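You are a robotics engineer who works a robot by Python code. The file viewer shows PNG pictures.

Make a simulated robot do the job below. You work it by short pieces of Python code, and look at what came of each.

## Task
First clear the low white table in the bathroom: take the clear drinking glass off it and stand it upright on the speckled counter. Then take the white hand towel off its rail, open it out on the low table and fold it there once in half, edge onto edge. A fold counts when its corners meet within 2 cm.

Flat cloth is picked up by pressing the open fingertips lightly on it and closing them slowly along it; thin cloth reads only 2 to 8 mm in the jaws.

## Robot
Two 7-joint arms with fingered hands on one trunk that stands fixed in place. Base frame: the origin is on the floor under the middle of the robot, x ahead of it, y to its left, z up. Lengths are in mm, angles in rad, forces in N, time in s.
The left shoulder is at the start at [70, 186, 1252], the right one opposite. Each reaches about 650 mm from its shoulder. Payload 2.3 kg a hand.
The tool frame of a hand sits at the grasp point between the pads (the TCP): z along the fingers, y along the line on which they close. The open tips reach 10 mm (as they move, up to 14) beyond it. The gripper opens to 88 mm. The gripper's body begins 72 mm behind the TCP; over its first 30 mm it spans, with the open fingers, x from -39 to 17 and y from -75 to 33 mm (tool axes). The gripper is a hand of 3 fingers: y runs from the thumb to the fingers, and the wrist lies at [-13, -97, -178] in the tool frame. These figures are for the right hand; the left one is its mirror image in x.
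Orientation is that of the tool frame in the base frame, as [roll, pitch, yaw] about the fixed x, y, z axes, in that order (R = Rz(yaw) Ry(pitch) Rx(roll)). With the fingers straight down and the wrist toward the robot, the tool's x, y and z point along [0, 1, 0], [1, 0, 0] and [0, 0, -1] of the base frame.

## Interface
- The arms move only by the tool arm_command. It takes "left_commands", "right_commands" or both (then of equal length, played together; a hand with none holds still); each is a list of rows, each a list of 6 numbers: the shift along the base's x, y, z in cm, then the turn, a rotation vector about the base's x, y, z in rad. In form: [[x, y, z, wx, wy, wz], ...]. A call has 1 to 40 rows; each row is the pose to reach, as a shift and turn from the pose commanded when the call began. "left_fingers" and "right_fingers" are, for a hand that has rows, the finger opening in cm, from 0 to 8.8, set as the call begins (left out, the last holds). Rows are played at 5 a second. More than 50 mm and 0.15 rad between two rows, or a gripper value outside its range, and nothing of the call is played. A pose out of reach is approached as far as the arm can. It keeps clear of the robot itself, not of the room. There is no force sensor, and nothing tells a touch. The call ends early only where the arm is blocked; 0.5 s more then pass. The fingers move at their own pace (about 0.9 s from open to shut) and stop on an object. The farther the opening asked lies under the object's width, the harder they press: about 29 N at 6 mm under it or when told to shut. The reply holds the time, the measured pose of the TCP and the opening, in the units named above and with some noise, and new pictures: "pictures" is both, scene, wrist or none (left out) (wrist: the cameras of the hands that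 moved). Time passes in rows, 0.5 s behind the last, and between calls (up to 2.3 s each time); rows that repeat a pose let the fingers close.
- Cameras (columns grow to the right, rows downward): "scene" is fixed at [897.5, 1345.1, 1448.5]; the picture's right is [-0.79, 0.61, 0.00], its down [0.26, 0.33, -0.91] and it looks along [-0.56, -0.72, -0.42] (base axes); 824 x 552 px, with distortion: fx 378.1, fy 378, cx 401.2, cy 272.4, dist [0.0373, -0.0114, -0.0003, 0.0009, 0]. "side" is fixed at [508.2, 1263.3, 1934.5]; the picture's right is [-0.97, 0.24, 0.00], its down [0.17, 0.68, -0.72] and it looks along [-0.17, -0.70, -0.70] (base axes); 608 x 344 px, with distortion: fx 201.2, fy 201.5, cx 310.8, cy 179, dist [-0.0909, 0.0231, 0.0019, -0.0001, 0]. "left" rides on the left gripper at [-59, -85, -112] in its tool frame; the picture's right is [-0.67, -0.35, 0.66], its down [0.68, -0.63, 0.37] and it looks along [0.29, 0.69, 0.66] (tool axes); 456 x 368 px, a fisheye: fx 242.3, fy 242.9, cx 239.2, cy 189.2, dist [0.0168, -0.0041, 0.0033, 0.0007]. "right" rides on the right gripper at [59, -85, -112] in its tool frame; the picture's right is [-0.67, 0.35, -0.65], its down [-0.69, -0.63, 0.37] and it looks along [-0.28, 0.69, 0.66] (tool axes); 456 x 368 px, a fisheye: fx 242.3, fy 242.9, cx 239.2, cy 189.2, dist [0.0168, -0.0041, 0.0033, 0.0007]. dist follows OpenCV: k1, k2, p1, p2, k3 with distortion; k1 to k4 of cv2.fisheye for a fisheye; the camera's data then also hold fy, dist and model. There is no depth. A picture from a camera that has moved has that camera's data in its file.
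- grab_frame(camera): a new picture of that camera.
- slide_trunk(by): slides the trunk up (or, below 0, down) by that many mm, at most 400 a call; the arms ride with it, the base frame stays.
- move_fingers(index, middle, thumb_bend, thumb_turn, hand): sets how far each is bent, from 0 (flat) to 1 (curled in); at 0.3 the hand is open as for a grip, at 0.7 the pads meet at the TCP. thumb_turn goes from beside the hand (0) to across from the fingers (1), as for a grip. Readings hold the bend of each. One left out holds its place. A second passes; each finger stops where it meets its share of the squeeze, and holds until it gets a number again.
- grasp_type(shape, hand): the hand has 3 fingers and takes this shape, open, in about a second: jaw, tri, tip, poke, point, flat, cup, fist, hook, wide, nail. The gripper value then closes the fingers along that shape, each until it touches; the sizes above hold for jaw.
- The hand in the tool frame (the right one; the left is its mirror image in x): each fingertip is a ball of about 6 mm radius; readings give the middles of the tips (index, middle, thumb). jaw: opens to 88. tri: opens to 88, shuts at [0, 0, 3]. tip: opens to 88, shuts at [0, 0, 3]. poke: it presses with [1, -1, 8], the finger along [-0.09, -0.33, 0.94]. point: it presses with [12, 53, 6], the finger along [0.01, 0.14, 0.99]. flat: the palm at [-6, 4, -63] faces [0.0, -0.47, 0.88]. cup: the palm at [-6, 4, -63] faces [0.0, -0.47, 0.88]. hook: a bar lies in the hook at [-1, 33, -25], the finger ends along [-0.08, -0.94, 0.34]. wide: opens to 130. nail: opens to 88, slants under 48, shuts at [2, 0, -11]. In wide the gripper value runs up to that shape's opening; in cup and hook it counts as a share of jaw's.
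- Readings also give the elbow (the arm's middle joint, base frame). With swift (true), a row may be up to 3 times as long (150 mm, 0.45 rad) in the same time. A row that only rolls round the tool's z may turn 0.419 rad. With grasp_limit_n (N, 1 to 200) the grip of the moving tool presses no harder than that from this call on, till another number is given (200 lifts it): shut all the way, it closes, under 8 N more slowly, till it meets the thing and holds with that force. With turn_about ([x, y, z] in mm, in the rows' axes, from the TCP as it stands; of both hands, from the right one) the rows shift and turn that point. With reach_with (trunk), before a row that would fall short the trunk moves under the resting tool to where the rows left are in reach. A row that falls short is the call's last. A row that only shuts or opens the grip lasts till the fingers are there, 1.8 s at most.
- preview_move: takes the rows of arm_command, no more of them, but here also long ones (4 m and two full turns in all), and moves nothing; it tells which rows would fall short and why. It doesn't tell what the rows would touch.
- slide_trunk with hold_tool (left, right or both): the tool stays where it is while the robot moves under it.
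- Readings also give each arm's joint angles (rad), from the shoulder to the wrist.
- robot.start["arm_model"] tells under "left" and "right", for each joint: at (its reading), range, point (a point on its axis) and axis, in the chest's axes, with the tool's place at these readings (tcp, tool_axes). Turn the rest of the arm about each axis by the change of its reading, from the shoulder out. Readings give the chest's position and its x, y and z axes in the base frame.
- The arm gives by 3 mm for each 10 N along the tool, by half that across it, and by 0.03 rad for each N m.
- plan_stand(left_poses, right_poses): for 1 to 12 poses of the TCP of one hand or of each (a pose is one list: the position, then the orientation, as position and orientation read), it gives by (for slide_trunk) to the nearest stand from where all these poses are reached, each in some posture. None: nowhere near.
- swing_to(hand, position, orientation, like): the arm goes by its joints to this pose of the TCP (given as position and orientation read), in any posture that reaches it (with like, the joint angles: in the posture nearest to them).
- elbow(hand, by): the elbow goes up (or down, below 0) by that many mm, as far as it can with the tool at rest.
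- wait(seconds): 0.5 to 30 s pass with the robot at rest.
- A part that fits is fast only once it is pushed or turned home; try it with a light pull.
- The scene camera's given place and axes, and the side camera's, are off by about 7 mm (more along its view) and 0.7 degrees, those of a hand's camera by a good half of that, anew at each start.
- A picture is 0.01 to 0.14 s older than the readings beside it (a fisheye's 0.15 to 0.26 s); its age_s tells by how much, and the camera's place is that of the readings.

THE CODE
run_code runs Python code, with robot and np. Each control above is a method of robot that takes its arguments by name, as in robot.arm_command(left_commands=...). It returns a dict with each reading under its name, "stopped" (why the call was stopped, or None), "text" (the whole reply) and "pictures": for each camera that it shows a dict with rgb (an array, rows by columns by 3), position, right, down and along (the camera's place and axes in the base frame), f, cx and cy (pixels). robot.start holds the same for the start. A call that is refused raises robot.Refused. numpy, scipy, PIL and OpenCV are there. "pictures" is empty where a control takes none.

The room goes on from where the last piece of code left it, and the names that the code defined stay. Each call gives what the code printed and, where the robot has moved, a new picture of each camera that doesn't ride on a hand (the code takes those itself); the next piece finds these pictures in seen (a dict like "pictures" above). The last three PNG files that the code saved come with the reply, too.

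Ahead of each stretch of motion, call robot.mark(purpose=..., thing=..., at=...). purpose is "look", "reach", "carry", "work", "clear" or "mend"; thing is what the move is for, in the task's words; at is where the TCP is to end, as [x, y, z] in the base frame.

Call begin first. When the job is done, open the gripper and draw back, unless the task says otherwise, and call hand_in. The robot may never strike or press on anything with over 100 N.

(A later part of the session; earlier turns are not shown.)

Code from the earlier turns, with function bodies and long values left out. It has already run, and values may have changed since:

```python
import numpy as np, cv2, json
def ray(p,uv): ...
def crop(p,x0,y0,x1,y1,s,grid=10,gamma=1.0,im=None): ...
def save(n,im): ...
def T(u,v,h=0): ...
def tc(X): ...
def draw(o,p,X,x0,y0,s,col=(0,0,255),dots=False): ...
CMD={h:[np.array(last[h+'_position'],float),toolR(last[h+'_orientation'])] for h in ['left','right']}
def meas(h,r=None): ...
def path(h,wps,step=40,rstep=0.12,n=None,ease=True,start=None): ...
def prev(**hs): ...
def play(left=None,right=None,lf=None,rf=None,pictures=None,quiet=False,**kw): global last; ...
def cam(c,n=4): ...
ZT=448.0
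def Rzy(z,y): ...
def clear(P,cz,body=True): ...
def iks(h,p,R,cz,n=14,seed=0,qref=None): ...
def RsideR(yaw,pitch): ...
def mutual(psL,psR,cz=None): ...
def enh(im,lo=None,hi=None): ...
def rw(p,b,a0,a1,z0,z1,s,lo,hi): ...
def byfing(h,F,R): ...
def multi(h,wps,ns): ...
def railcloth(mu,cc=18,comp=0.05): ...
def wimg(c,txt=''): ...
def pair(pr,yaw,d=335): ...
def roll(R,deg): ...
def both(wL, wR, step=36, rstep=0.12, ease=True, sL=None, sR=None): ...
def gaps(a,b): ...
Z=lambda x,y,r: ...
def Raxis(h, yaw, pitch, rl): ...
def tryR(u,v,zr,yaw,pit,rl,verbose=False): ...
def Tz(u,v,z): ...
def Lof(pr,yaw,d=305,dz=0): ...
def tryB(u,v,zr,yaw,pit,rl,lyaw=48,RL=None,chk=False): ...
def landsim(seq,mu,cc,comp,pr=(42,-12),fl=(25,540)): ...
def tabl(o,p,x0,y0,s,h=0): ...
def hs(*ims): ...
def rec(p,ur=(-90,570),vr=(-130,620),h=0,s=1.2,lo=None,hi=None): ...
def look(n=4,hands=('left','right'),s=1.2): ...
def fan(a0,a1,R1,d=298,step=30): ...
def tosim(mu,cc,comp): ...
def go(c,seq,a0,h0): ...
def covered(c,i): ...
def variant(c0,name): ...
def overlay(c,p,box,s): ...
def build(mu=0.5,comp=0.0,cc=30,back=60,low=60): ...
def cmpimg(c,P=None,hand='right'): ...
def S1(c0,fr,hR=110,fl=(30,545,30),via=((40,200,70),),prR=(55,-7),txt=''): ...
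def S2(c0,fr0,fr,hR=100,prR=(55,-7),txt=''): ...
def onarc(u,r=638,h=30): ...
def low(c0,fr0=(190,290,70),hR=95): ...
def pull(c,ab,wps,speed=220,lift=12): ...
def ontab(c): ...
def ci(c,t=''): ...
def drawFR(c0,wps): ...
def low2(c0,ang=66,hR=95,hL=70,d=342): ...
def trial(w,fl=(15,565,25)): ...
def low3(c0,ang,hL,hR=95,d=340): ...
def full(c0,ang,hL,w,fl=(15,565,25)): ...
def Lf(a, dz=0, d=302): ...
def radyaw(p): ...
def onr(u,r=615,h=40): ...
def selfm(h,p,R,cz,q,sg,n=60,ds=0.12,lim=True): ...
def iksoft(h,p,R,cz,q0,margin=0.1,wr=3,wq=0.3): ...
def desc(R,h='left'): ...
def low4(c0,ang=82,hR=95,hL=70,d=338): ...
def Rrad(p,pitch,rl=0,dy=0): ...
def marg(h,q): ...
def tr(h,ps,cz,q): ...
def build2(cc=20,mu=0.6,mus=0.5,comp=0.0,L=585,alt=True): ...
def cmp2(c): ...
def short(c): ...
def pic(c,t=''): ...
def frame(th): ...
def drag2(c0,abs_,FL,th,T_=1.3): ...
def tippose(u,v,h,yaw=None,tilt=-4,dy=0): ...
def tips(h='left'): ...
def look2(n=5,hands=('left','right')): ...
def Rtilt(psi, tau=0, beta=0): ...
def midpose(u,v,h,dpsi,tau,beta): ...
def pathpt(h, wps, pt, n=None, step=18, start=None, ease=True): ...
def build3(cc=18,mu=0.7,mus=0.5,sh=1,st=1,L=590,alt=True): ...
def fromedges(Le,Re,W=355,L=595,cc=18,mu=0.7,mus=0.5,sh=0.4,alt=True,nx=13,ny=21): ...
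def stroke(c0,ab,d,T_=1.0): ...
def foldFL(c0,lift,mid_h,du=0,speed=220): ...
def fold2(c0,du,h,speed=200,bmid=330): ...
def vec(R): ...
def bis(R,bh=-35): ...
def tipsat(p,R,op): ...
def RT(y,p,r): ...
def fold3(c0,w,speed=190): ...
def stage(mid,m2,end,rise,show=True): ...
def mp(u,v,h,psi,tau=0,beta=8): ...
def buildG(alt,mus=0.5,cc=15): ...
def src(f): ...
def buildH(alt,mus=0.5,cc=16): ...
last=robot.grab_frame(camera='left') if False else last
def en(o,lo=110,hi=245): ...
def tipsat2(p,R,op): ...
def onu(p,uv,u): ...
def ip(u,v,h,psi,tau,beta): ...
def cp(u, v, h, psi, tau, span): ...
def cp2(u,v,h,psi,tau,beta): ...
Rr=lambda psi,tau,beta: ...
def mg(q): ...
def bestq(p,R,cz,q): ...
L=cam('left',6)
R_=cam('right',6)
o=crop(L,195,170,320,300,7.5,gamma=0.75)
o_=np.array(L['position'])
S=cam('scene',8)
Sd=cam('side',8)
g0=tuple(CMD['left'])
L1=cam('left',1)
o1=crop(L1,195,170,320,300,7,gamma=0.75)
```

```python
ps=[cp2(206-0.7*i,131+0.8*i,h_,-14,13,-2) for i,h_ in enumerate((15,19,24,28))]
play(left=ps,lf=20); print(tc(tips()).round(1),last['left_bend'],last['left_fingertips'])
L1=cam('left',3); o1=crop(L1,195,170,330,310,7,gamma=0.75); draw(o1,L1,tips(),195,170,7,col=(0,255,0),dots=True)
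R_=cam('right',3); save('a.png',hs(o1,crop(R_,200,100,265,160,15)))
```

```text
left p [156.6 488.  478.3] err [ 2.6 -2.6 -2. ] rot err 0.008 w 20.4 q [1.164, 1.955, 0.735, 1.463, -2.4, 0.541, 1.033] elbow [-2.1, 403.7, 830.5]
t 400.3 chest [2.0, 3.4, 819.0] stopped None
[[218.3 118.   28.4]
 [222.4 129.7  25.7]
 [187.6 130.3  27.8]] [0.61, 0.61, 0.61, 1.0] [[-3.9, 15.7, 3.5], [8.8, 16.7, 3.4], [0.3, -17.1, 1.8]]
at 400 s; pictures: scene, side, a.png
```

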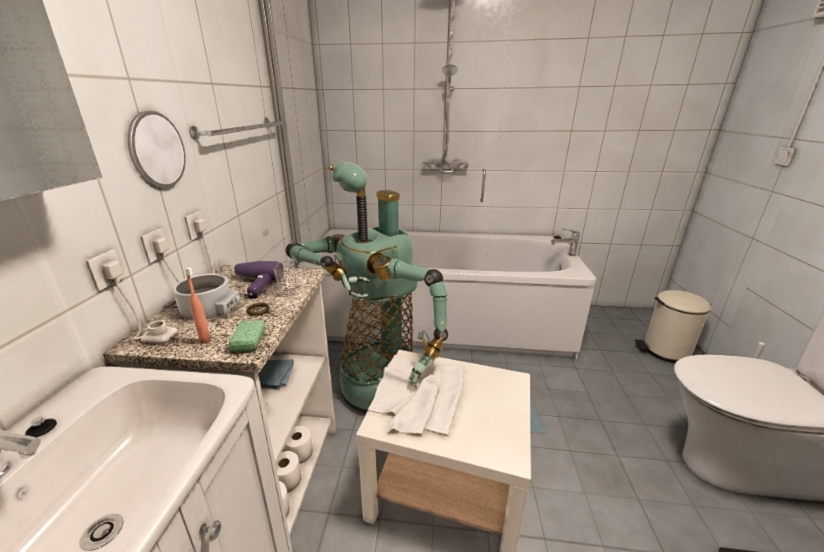

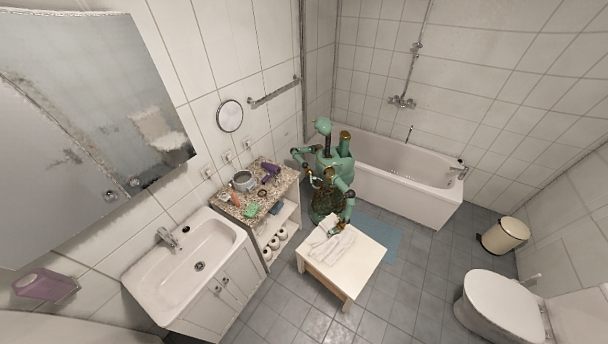

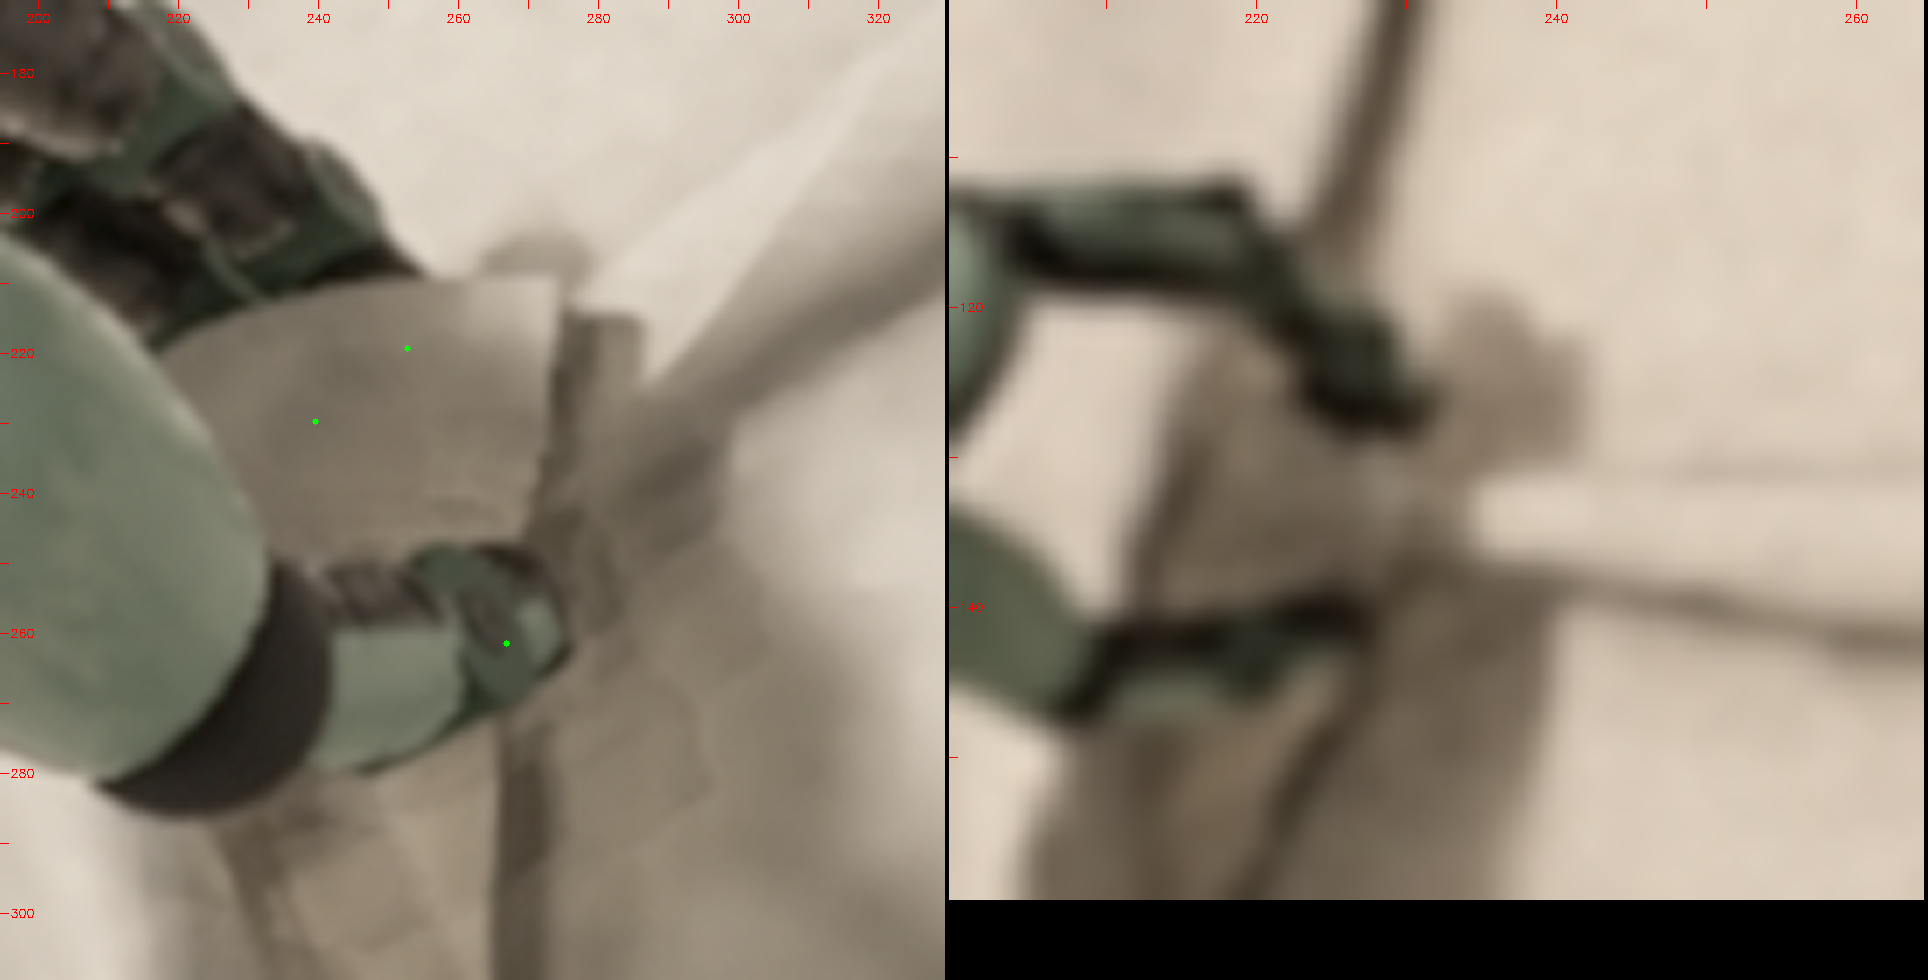

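```python
ps=[cp2(203.5,134,h_,-14,13,-2) for h_ in (28.5,29,29.5,30,30,30)]
play(left=ps,lf=0); print(tc(tips()).round(1),last['left_bend'],last['left_fingertips'])
L1=cam('left',1); o1=crop(L1,195,170,330,310,7,gamma=0.75)
robot.mark(purpose='work',thing='white hand towel: fold the far left corner onto the near one',at=T(75,18,30).round(0).tolist())
ps=path('left',[(T(198,132,62),Rr(-15,14,-2))],step=12)
play(left=ps); print(tc(tips()).round(1),last['left_bend'],last['left_fingertips'])
PB=look2(3); save('c.png',hs(o1,enh(crop(PB['right'],170,30,300,215,4.8),70,240)))
```

```text
left p [156.3 487.3 479.9] err [ 2.9 -3.6 -2.4] rot err 0.008 w 0.0 q [1.147, 1.962, 0.754, 1.471, -2.407, 0.541, 1.04] elbow [-2.5, 402.4, 833.2]
t 402.1 chest [2.0, 3.4, 819.1] stopped None
[[204.4 118.4  30. ]
 [208.3 133.   25.8]
 [193.5 127.3  27.8]] [0.7, 0.71, 0.7, 1.0] [[-6.4, 2.7, 3.5], [9.3, 2.7, 4.2], [-0.2, -10.2, 3.8]]
left p [151.9 486.4 506.8] err [ 3.6 -2.8 -3.2] rot err 0.006 w 0.0 q [0.972, 2.033, 0.929, 1.534, -2.487, 0.579, 1.133] elbow [-9.2, 397.5, 856.4]
t 403.3 chest [2.0, 3.5, 819.1] stopped None
[[200.2 120.1  57.1]
 [204.9 133.8  53.5]
 [189.4 129.2  54.8]] [0.69, 0.71, 0.7, 1.0] [[-6.4, 2.7, 3.5], [8.5, 3.6, 3.5], [-0.2, -10.2, 3.8]]
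at 403 s; pictures: scene, side, a.png, b.png, c.png
```

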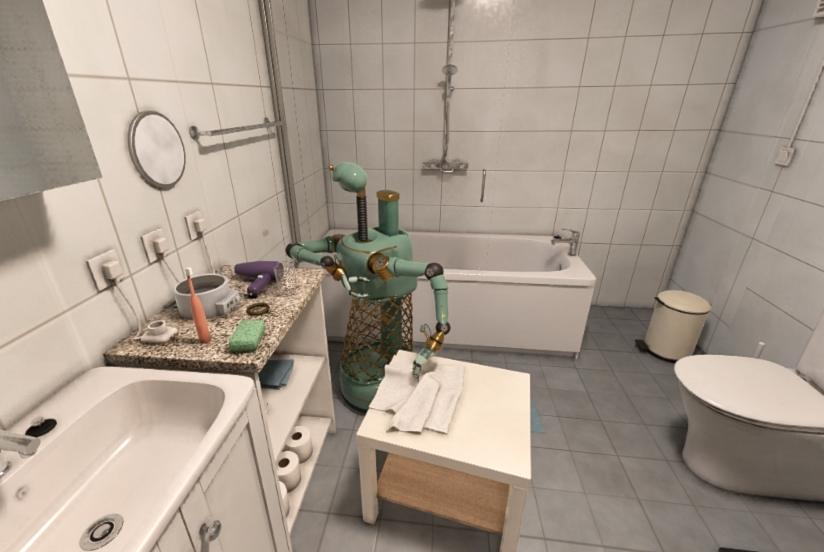

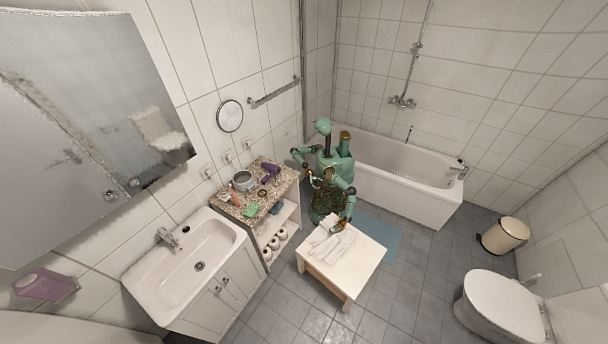

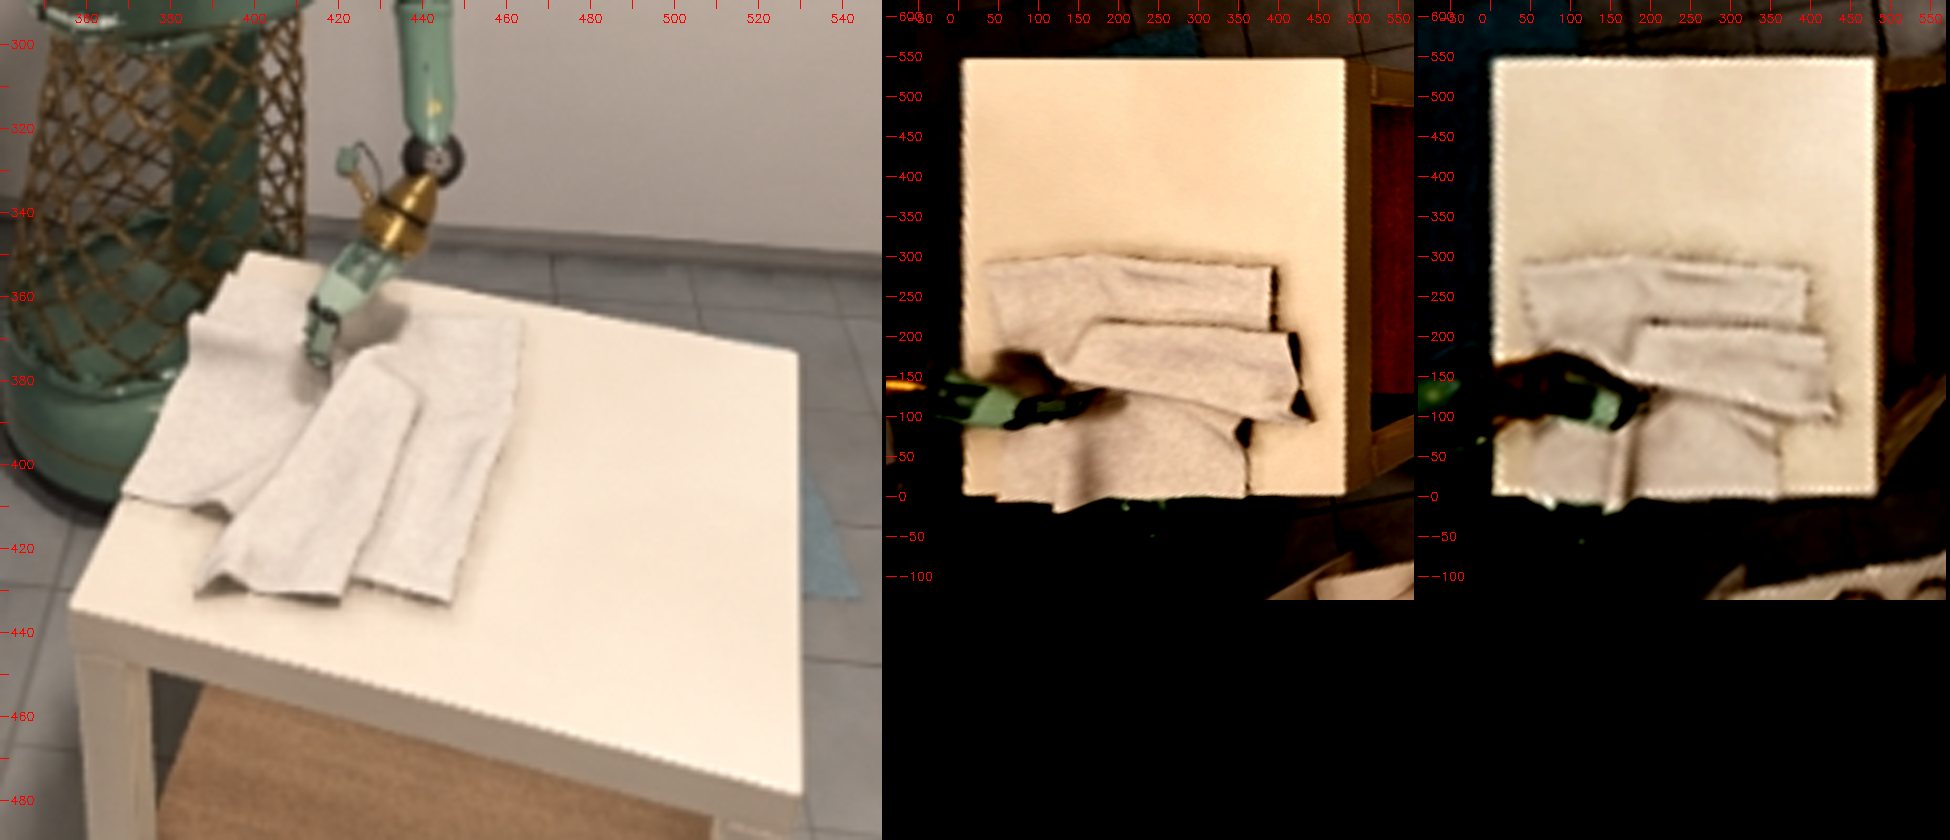

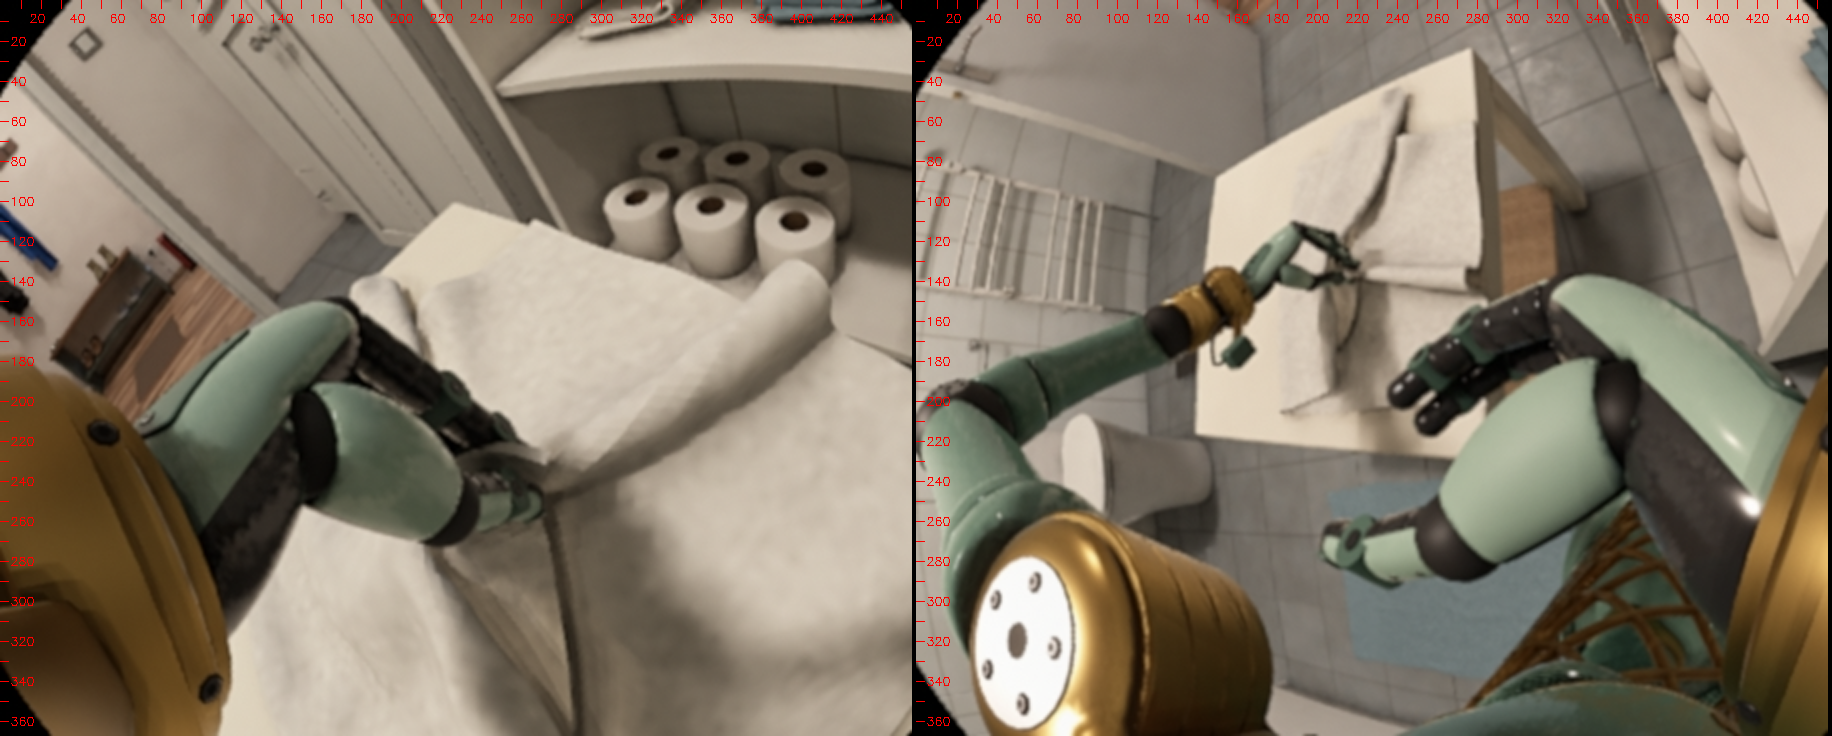

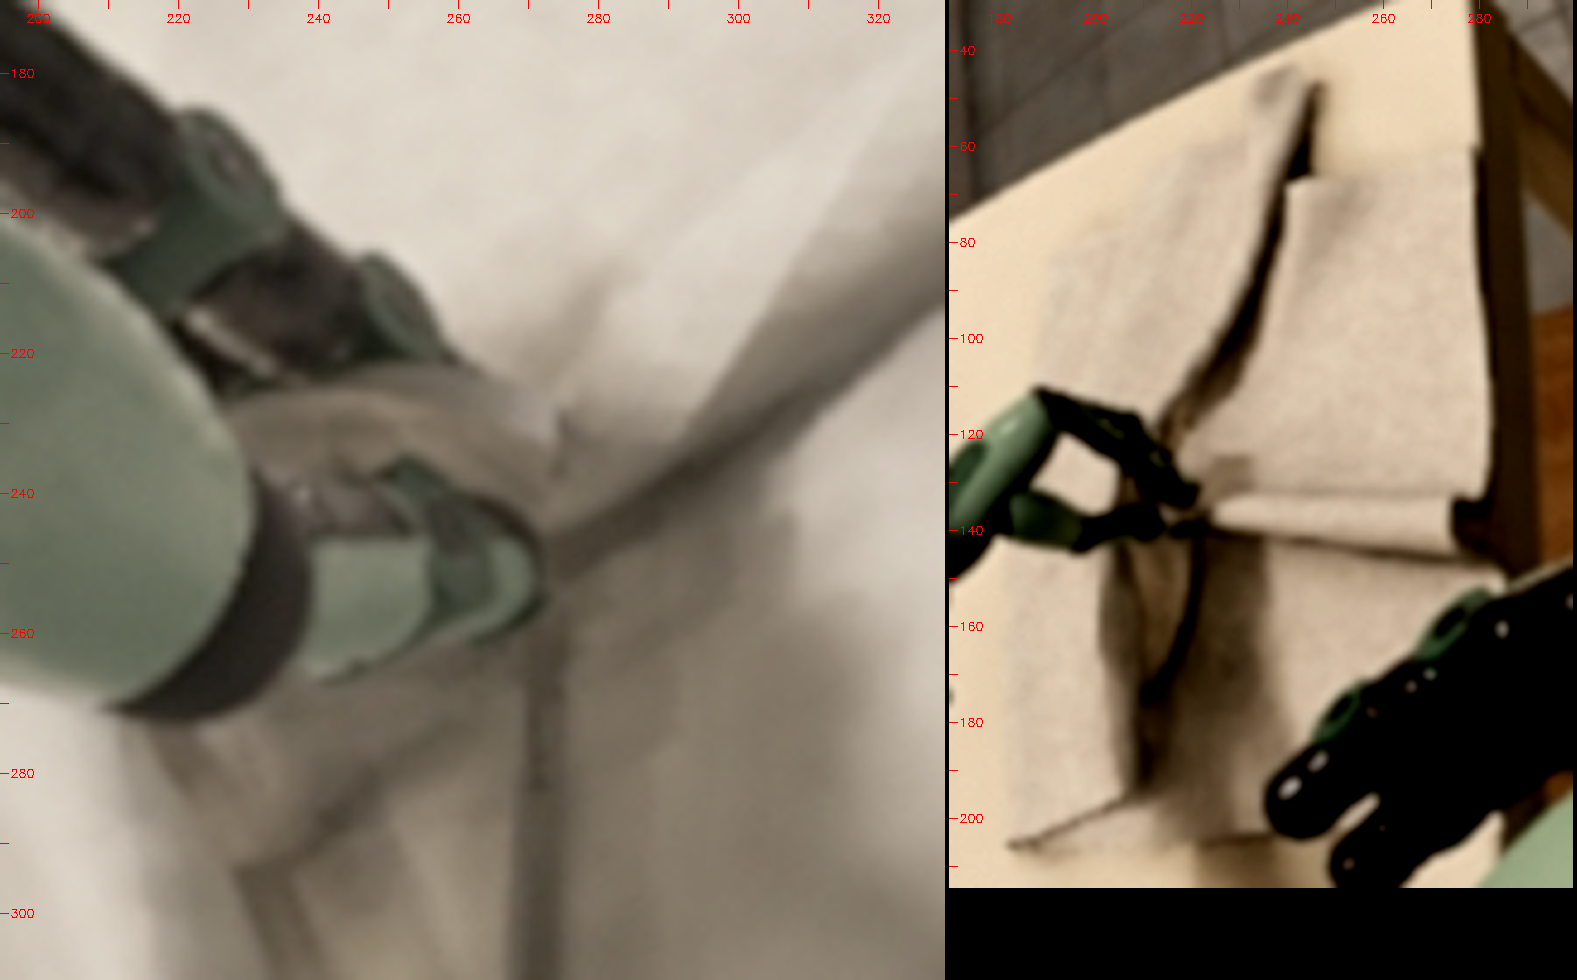

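```python
robot.mark(purpose='mend',thing='white hand towel: let the lower layer drop out of the pinch',at=T(199,136,53).round(0).tolist())
gq=(T(199,136,54),Rr(-15,14,4))
play(left=path('left',[gq],n=2,ease=False),quiet=True)
play(left=[gq]*2,lf=12); print(tc(tips()).round(1),last['left_bend'],last['left_fingertips'])
L1=cam('left',3); o1=crop(L1,195,170,345,320,6.2,gamma=0.75); draw(o1,L1,tips(),195,170,6.2,col=(0,255,0),dots=True)
R_=cam('right',3); save('a.png',hs(o1,crop(R_,190,100,290,170,10)))
```

```text
left p [149.6 490.  499.7] err [ 2.7 -3.1 -2.3] rot err 0.006 w 13.6 q [0.819, 1.957, 1.033, 1.475, -2.552, 0.572, 1.285] elbow [10.9, 405.3, 855.3]
t 405.7 chest [2.1, 3.4, 819.1] stopped None
[[209.5 123.2  48.3]
 [212.6 136.7  46.1]
 [187.1 133.9  49.4]] [0.64, 0.65, 0.64, 1.0] [[-5.0, 12.1, 3.9], [9.0, 11.7, 2.7], [-0.5, -12.3, 3.3]]
at 406 s; pictures: scene, side, a.png
```

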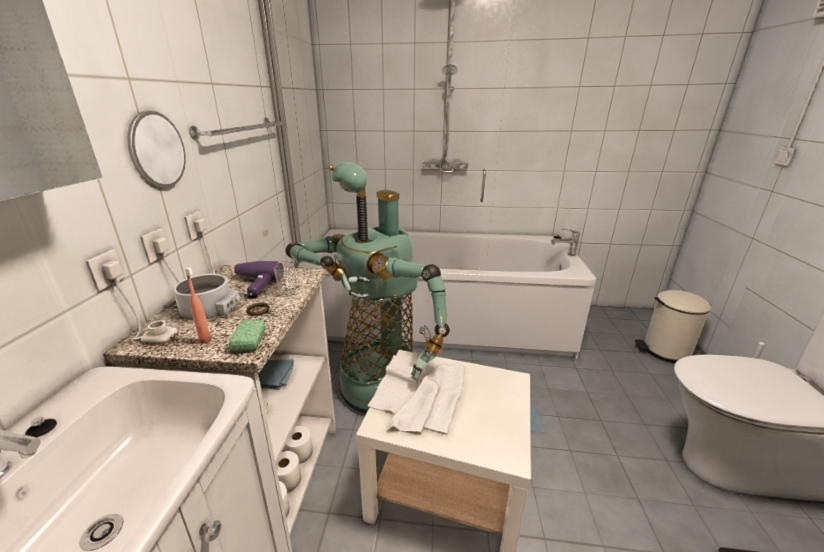

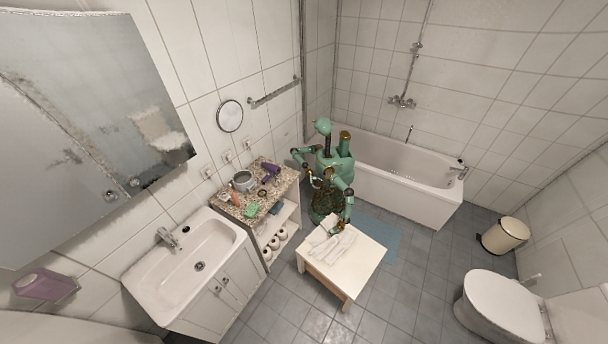

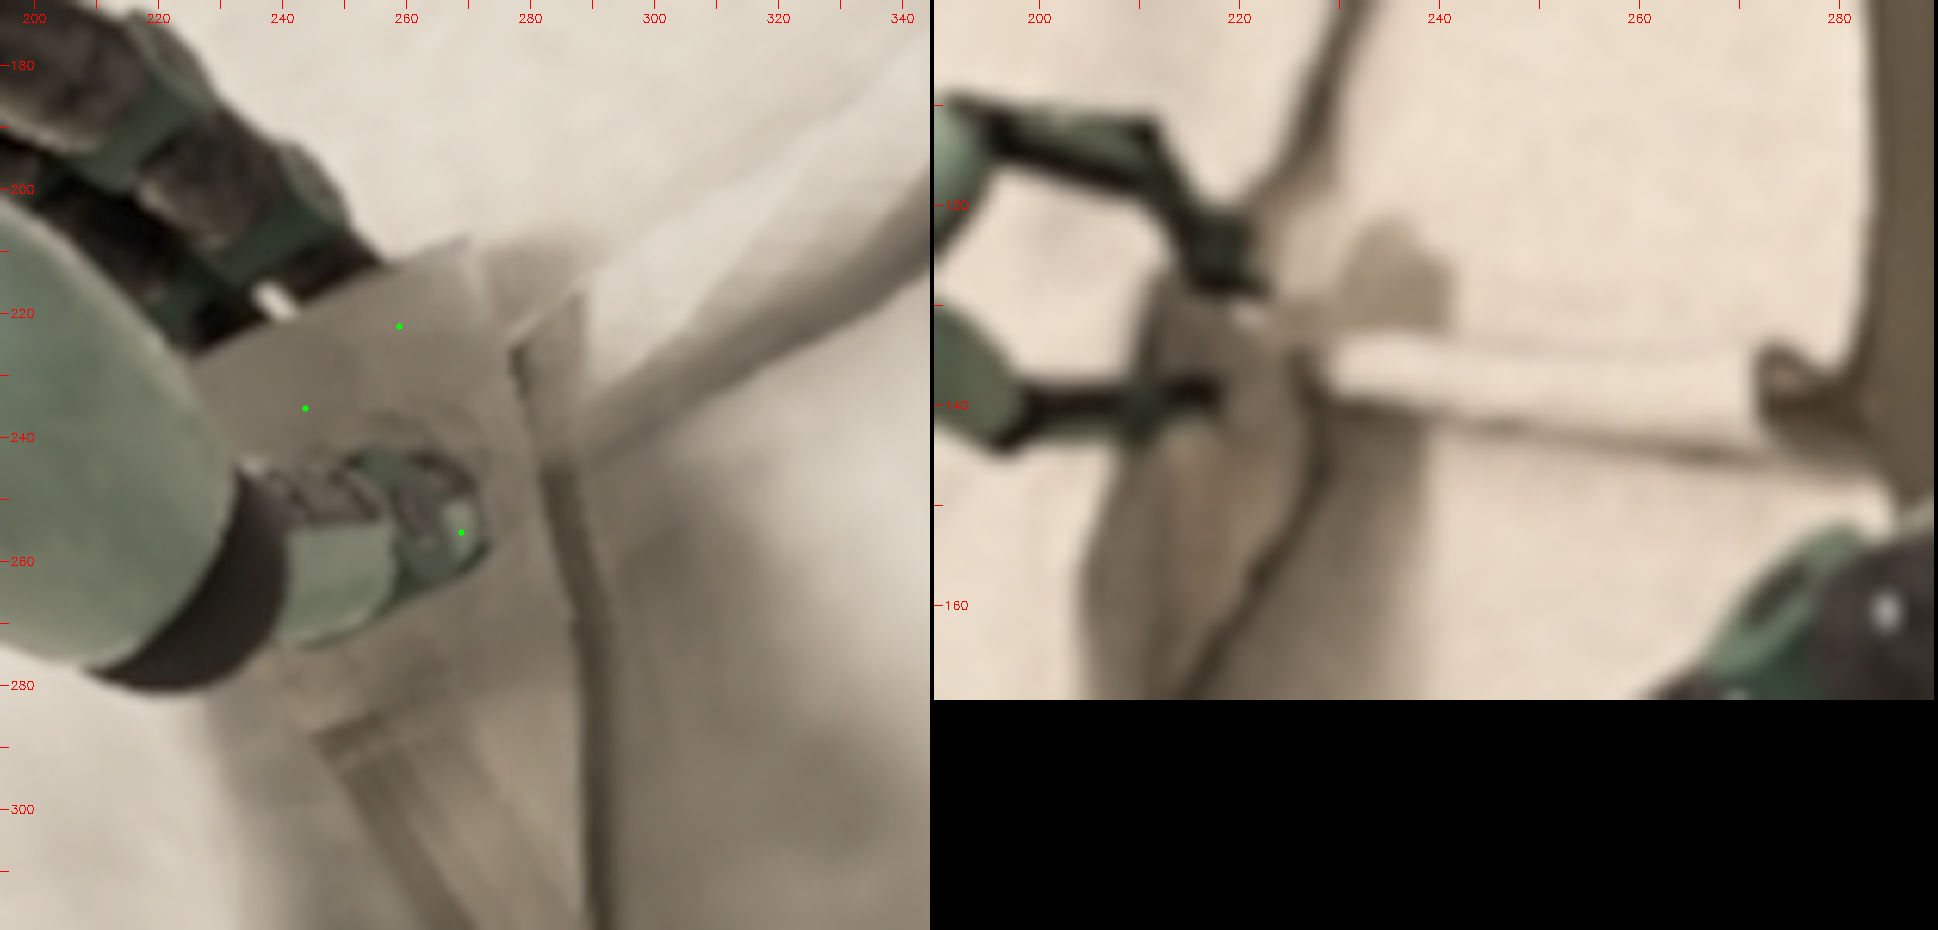

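```python
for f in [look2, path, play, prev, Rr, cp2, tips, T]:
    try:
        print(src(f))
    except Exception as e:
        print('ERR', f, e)
look2(3, ['left','right'])
print(tips())
```

```text
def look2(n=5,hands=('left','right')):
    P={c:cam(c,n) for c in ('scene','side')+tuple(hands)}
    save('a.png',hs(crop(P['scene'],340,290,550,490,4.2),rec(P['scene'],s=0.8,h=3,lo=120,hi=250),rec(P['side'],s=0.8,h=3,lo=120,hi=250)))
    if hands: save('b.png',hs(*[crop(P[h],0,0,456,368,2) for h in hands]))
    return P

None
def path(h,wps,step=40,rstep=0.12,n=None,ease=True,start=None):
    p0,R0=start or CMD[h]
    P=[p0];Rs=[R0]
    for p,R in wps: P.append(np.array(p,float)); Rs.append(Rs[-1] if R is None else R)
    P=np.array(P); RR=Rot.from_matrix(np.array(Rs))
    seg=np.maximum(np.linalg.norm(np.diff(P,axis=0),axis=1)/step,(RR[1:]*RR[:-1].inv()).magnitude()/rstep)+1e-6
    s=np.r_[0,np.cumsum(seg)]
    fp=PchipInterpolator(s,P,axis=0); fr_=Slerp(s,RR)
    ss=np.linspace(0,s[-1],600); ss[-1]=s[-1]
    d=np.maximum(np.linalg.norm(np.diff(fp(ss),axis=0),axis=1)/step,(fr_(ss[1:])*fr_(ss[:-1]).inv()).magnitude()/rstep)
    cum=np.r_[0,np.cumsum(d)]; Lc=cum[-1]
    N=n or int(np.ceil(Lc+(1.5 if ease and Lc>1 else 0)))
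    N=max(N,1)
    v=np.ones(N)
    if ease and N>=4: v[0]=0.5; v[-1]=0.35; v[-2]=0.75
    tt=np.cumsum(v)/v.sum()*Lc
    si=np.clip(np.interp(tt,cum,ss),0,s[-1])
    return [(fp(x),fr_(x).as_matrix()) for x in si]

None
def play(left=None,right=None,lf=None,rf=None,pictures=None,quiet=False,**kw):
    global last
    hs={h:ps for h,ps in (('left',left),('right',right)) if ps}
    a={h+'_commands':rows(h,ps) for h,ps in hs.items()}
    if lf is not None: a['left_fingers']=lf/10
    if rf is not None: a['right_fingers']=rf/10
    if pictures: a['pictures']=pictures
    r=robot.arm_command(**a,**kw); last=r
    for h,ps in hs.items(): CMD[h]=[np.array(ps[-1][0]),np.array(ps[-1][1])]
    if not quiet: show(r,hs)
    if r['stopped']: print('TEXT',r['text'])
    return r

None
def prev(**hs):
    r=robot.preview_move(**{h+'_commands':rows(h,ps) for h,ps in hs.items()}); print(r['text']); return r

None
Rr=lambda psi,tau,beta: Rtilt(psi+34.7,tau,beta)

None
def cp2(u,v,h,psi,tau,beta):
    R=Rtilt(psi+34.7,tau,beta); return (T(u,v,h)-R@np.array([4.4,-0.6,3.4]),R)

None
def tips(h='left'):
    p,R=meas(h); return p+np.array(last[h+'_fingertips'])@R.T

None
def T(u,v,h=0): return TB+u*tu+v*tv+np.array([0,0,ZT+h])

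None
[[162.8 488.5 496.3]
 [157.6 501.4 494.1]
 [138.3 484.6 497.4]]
at 406 s; pictures: a.png, b.png
```

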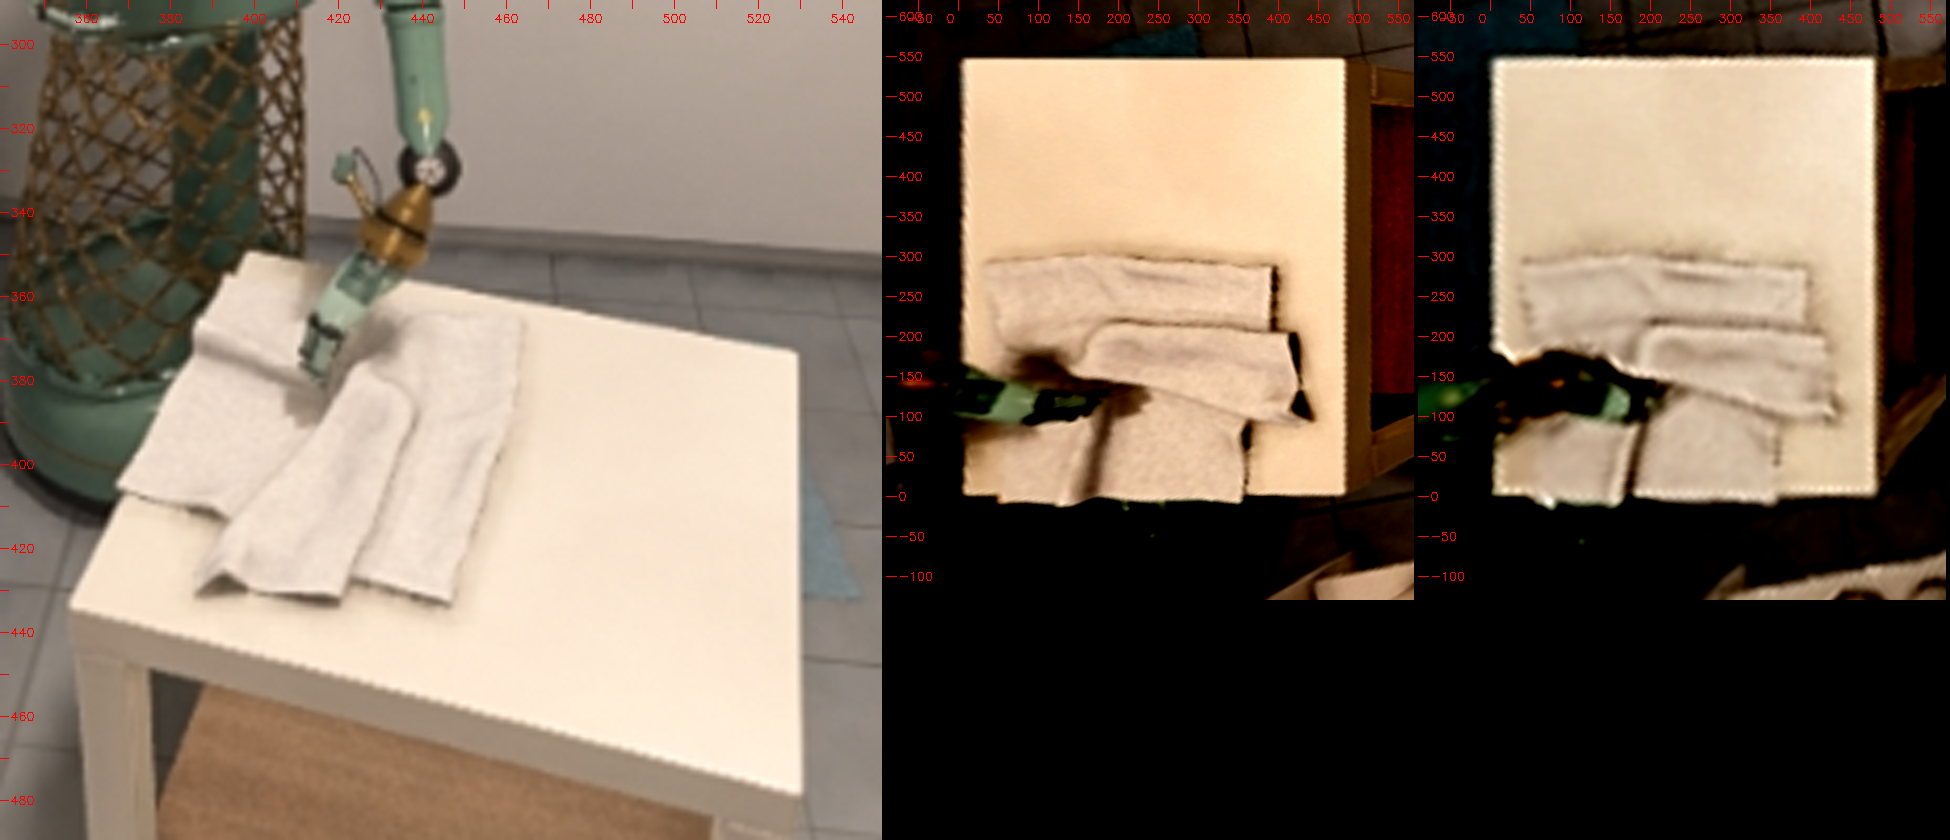

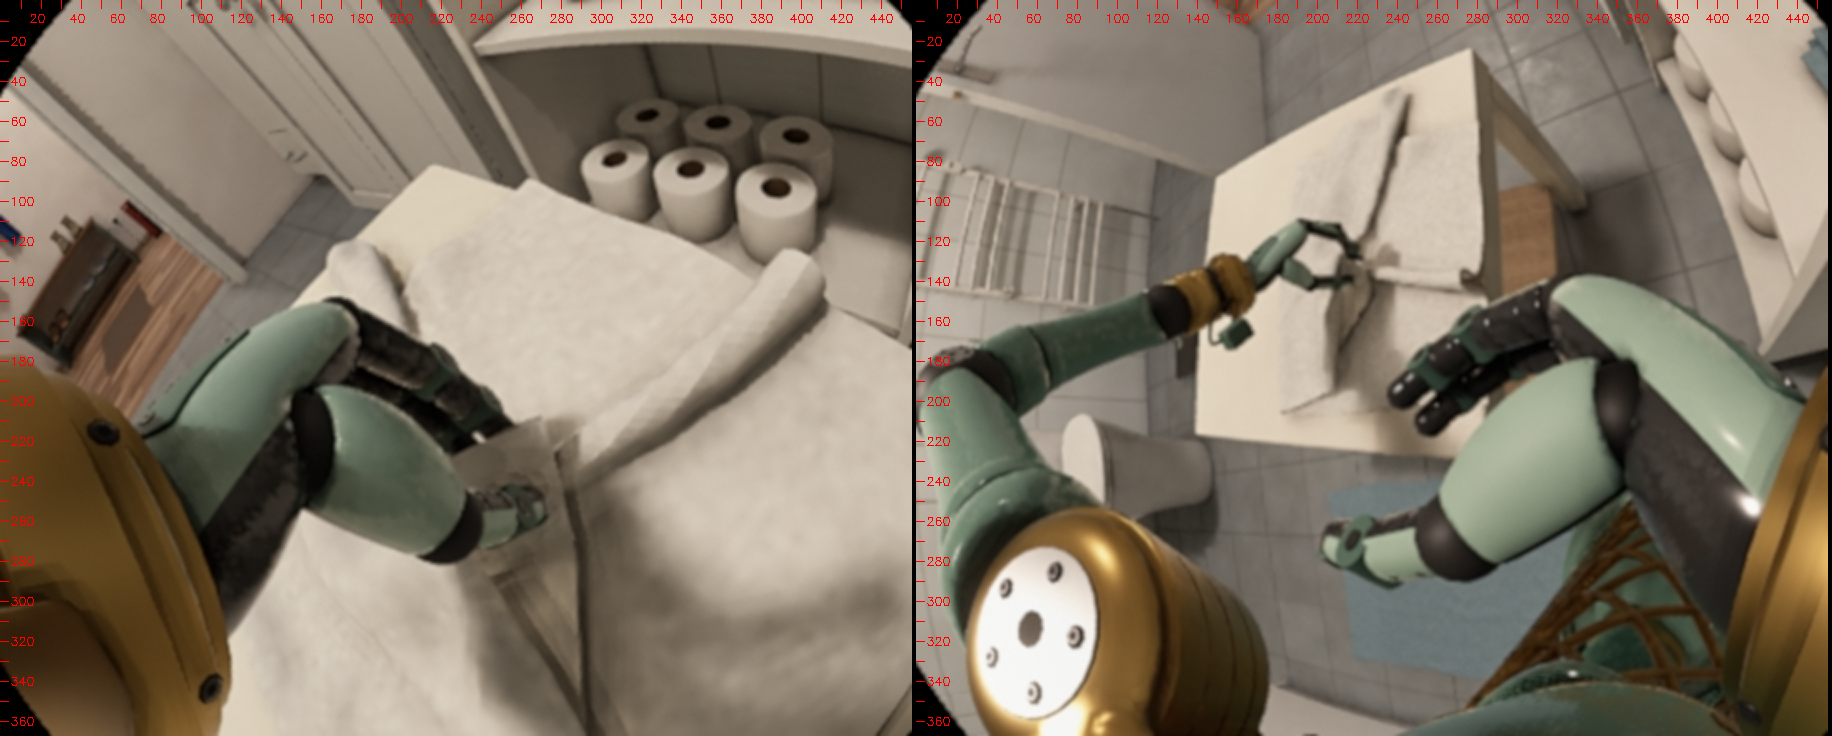

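```python
PB=look2(2, ['left','right'])
save('c.png',hs(crop(PB['left'],190,150,340,330,5),crop(PB['right'],170,30,310,220,4.7)))
```

```text
at 406 s; pictures: a.png, b.png, c.png
```

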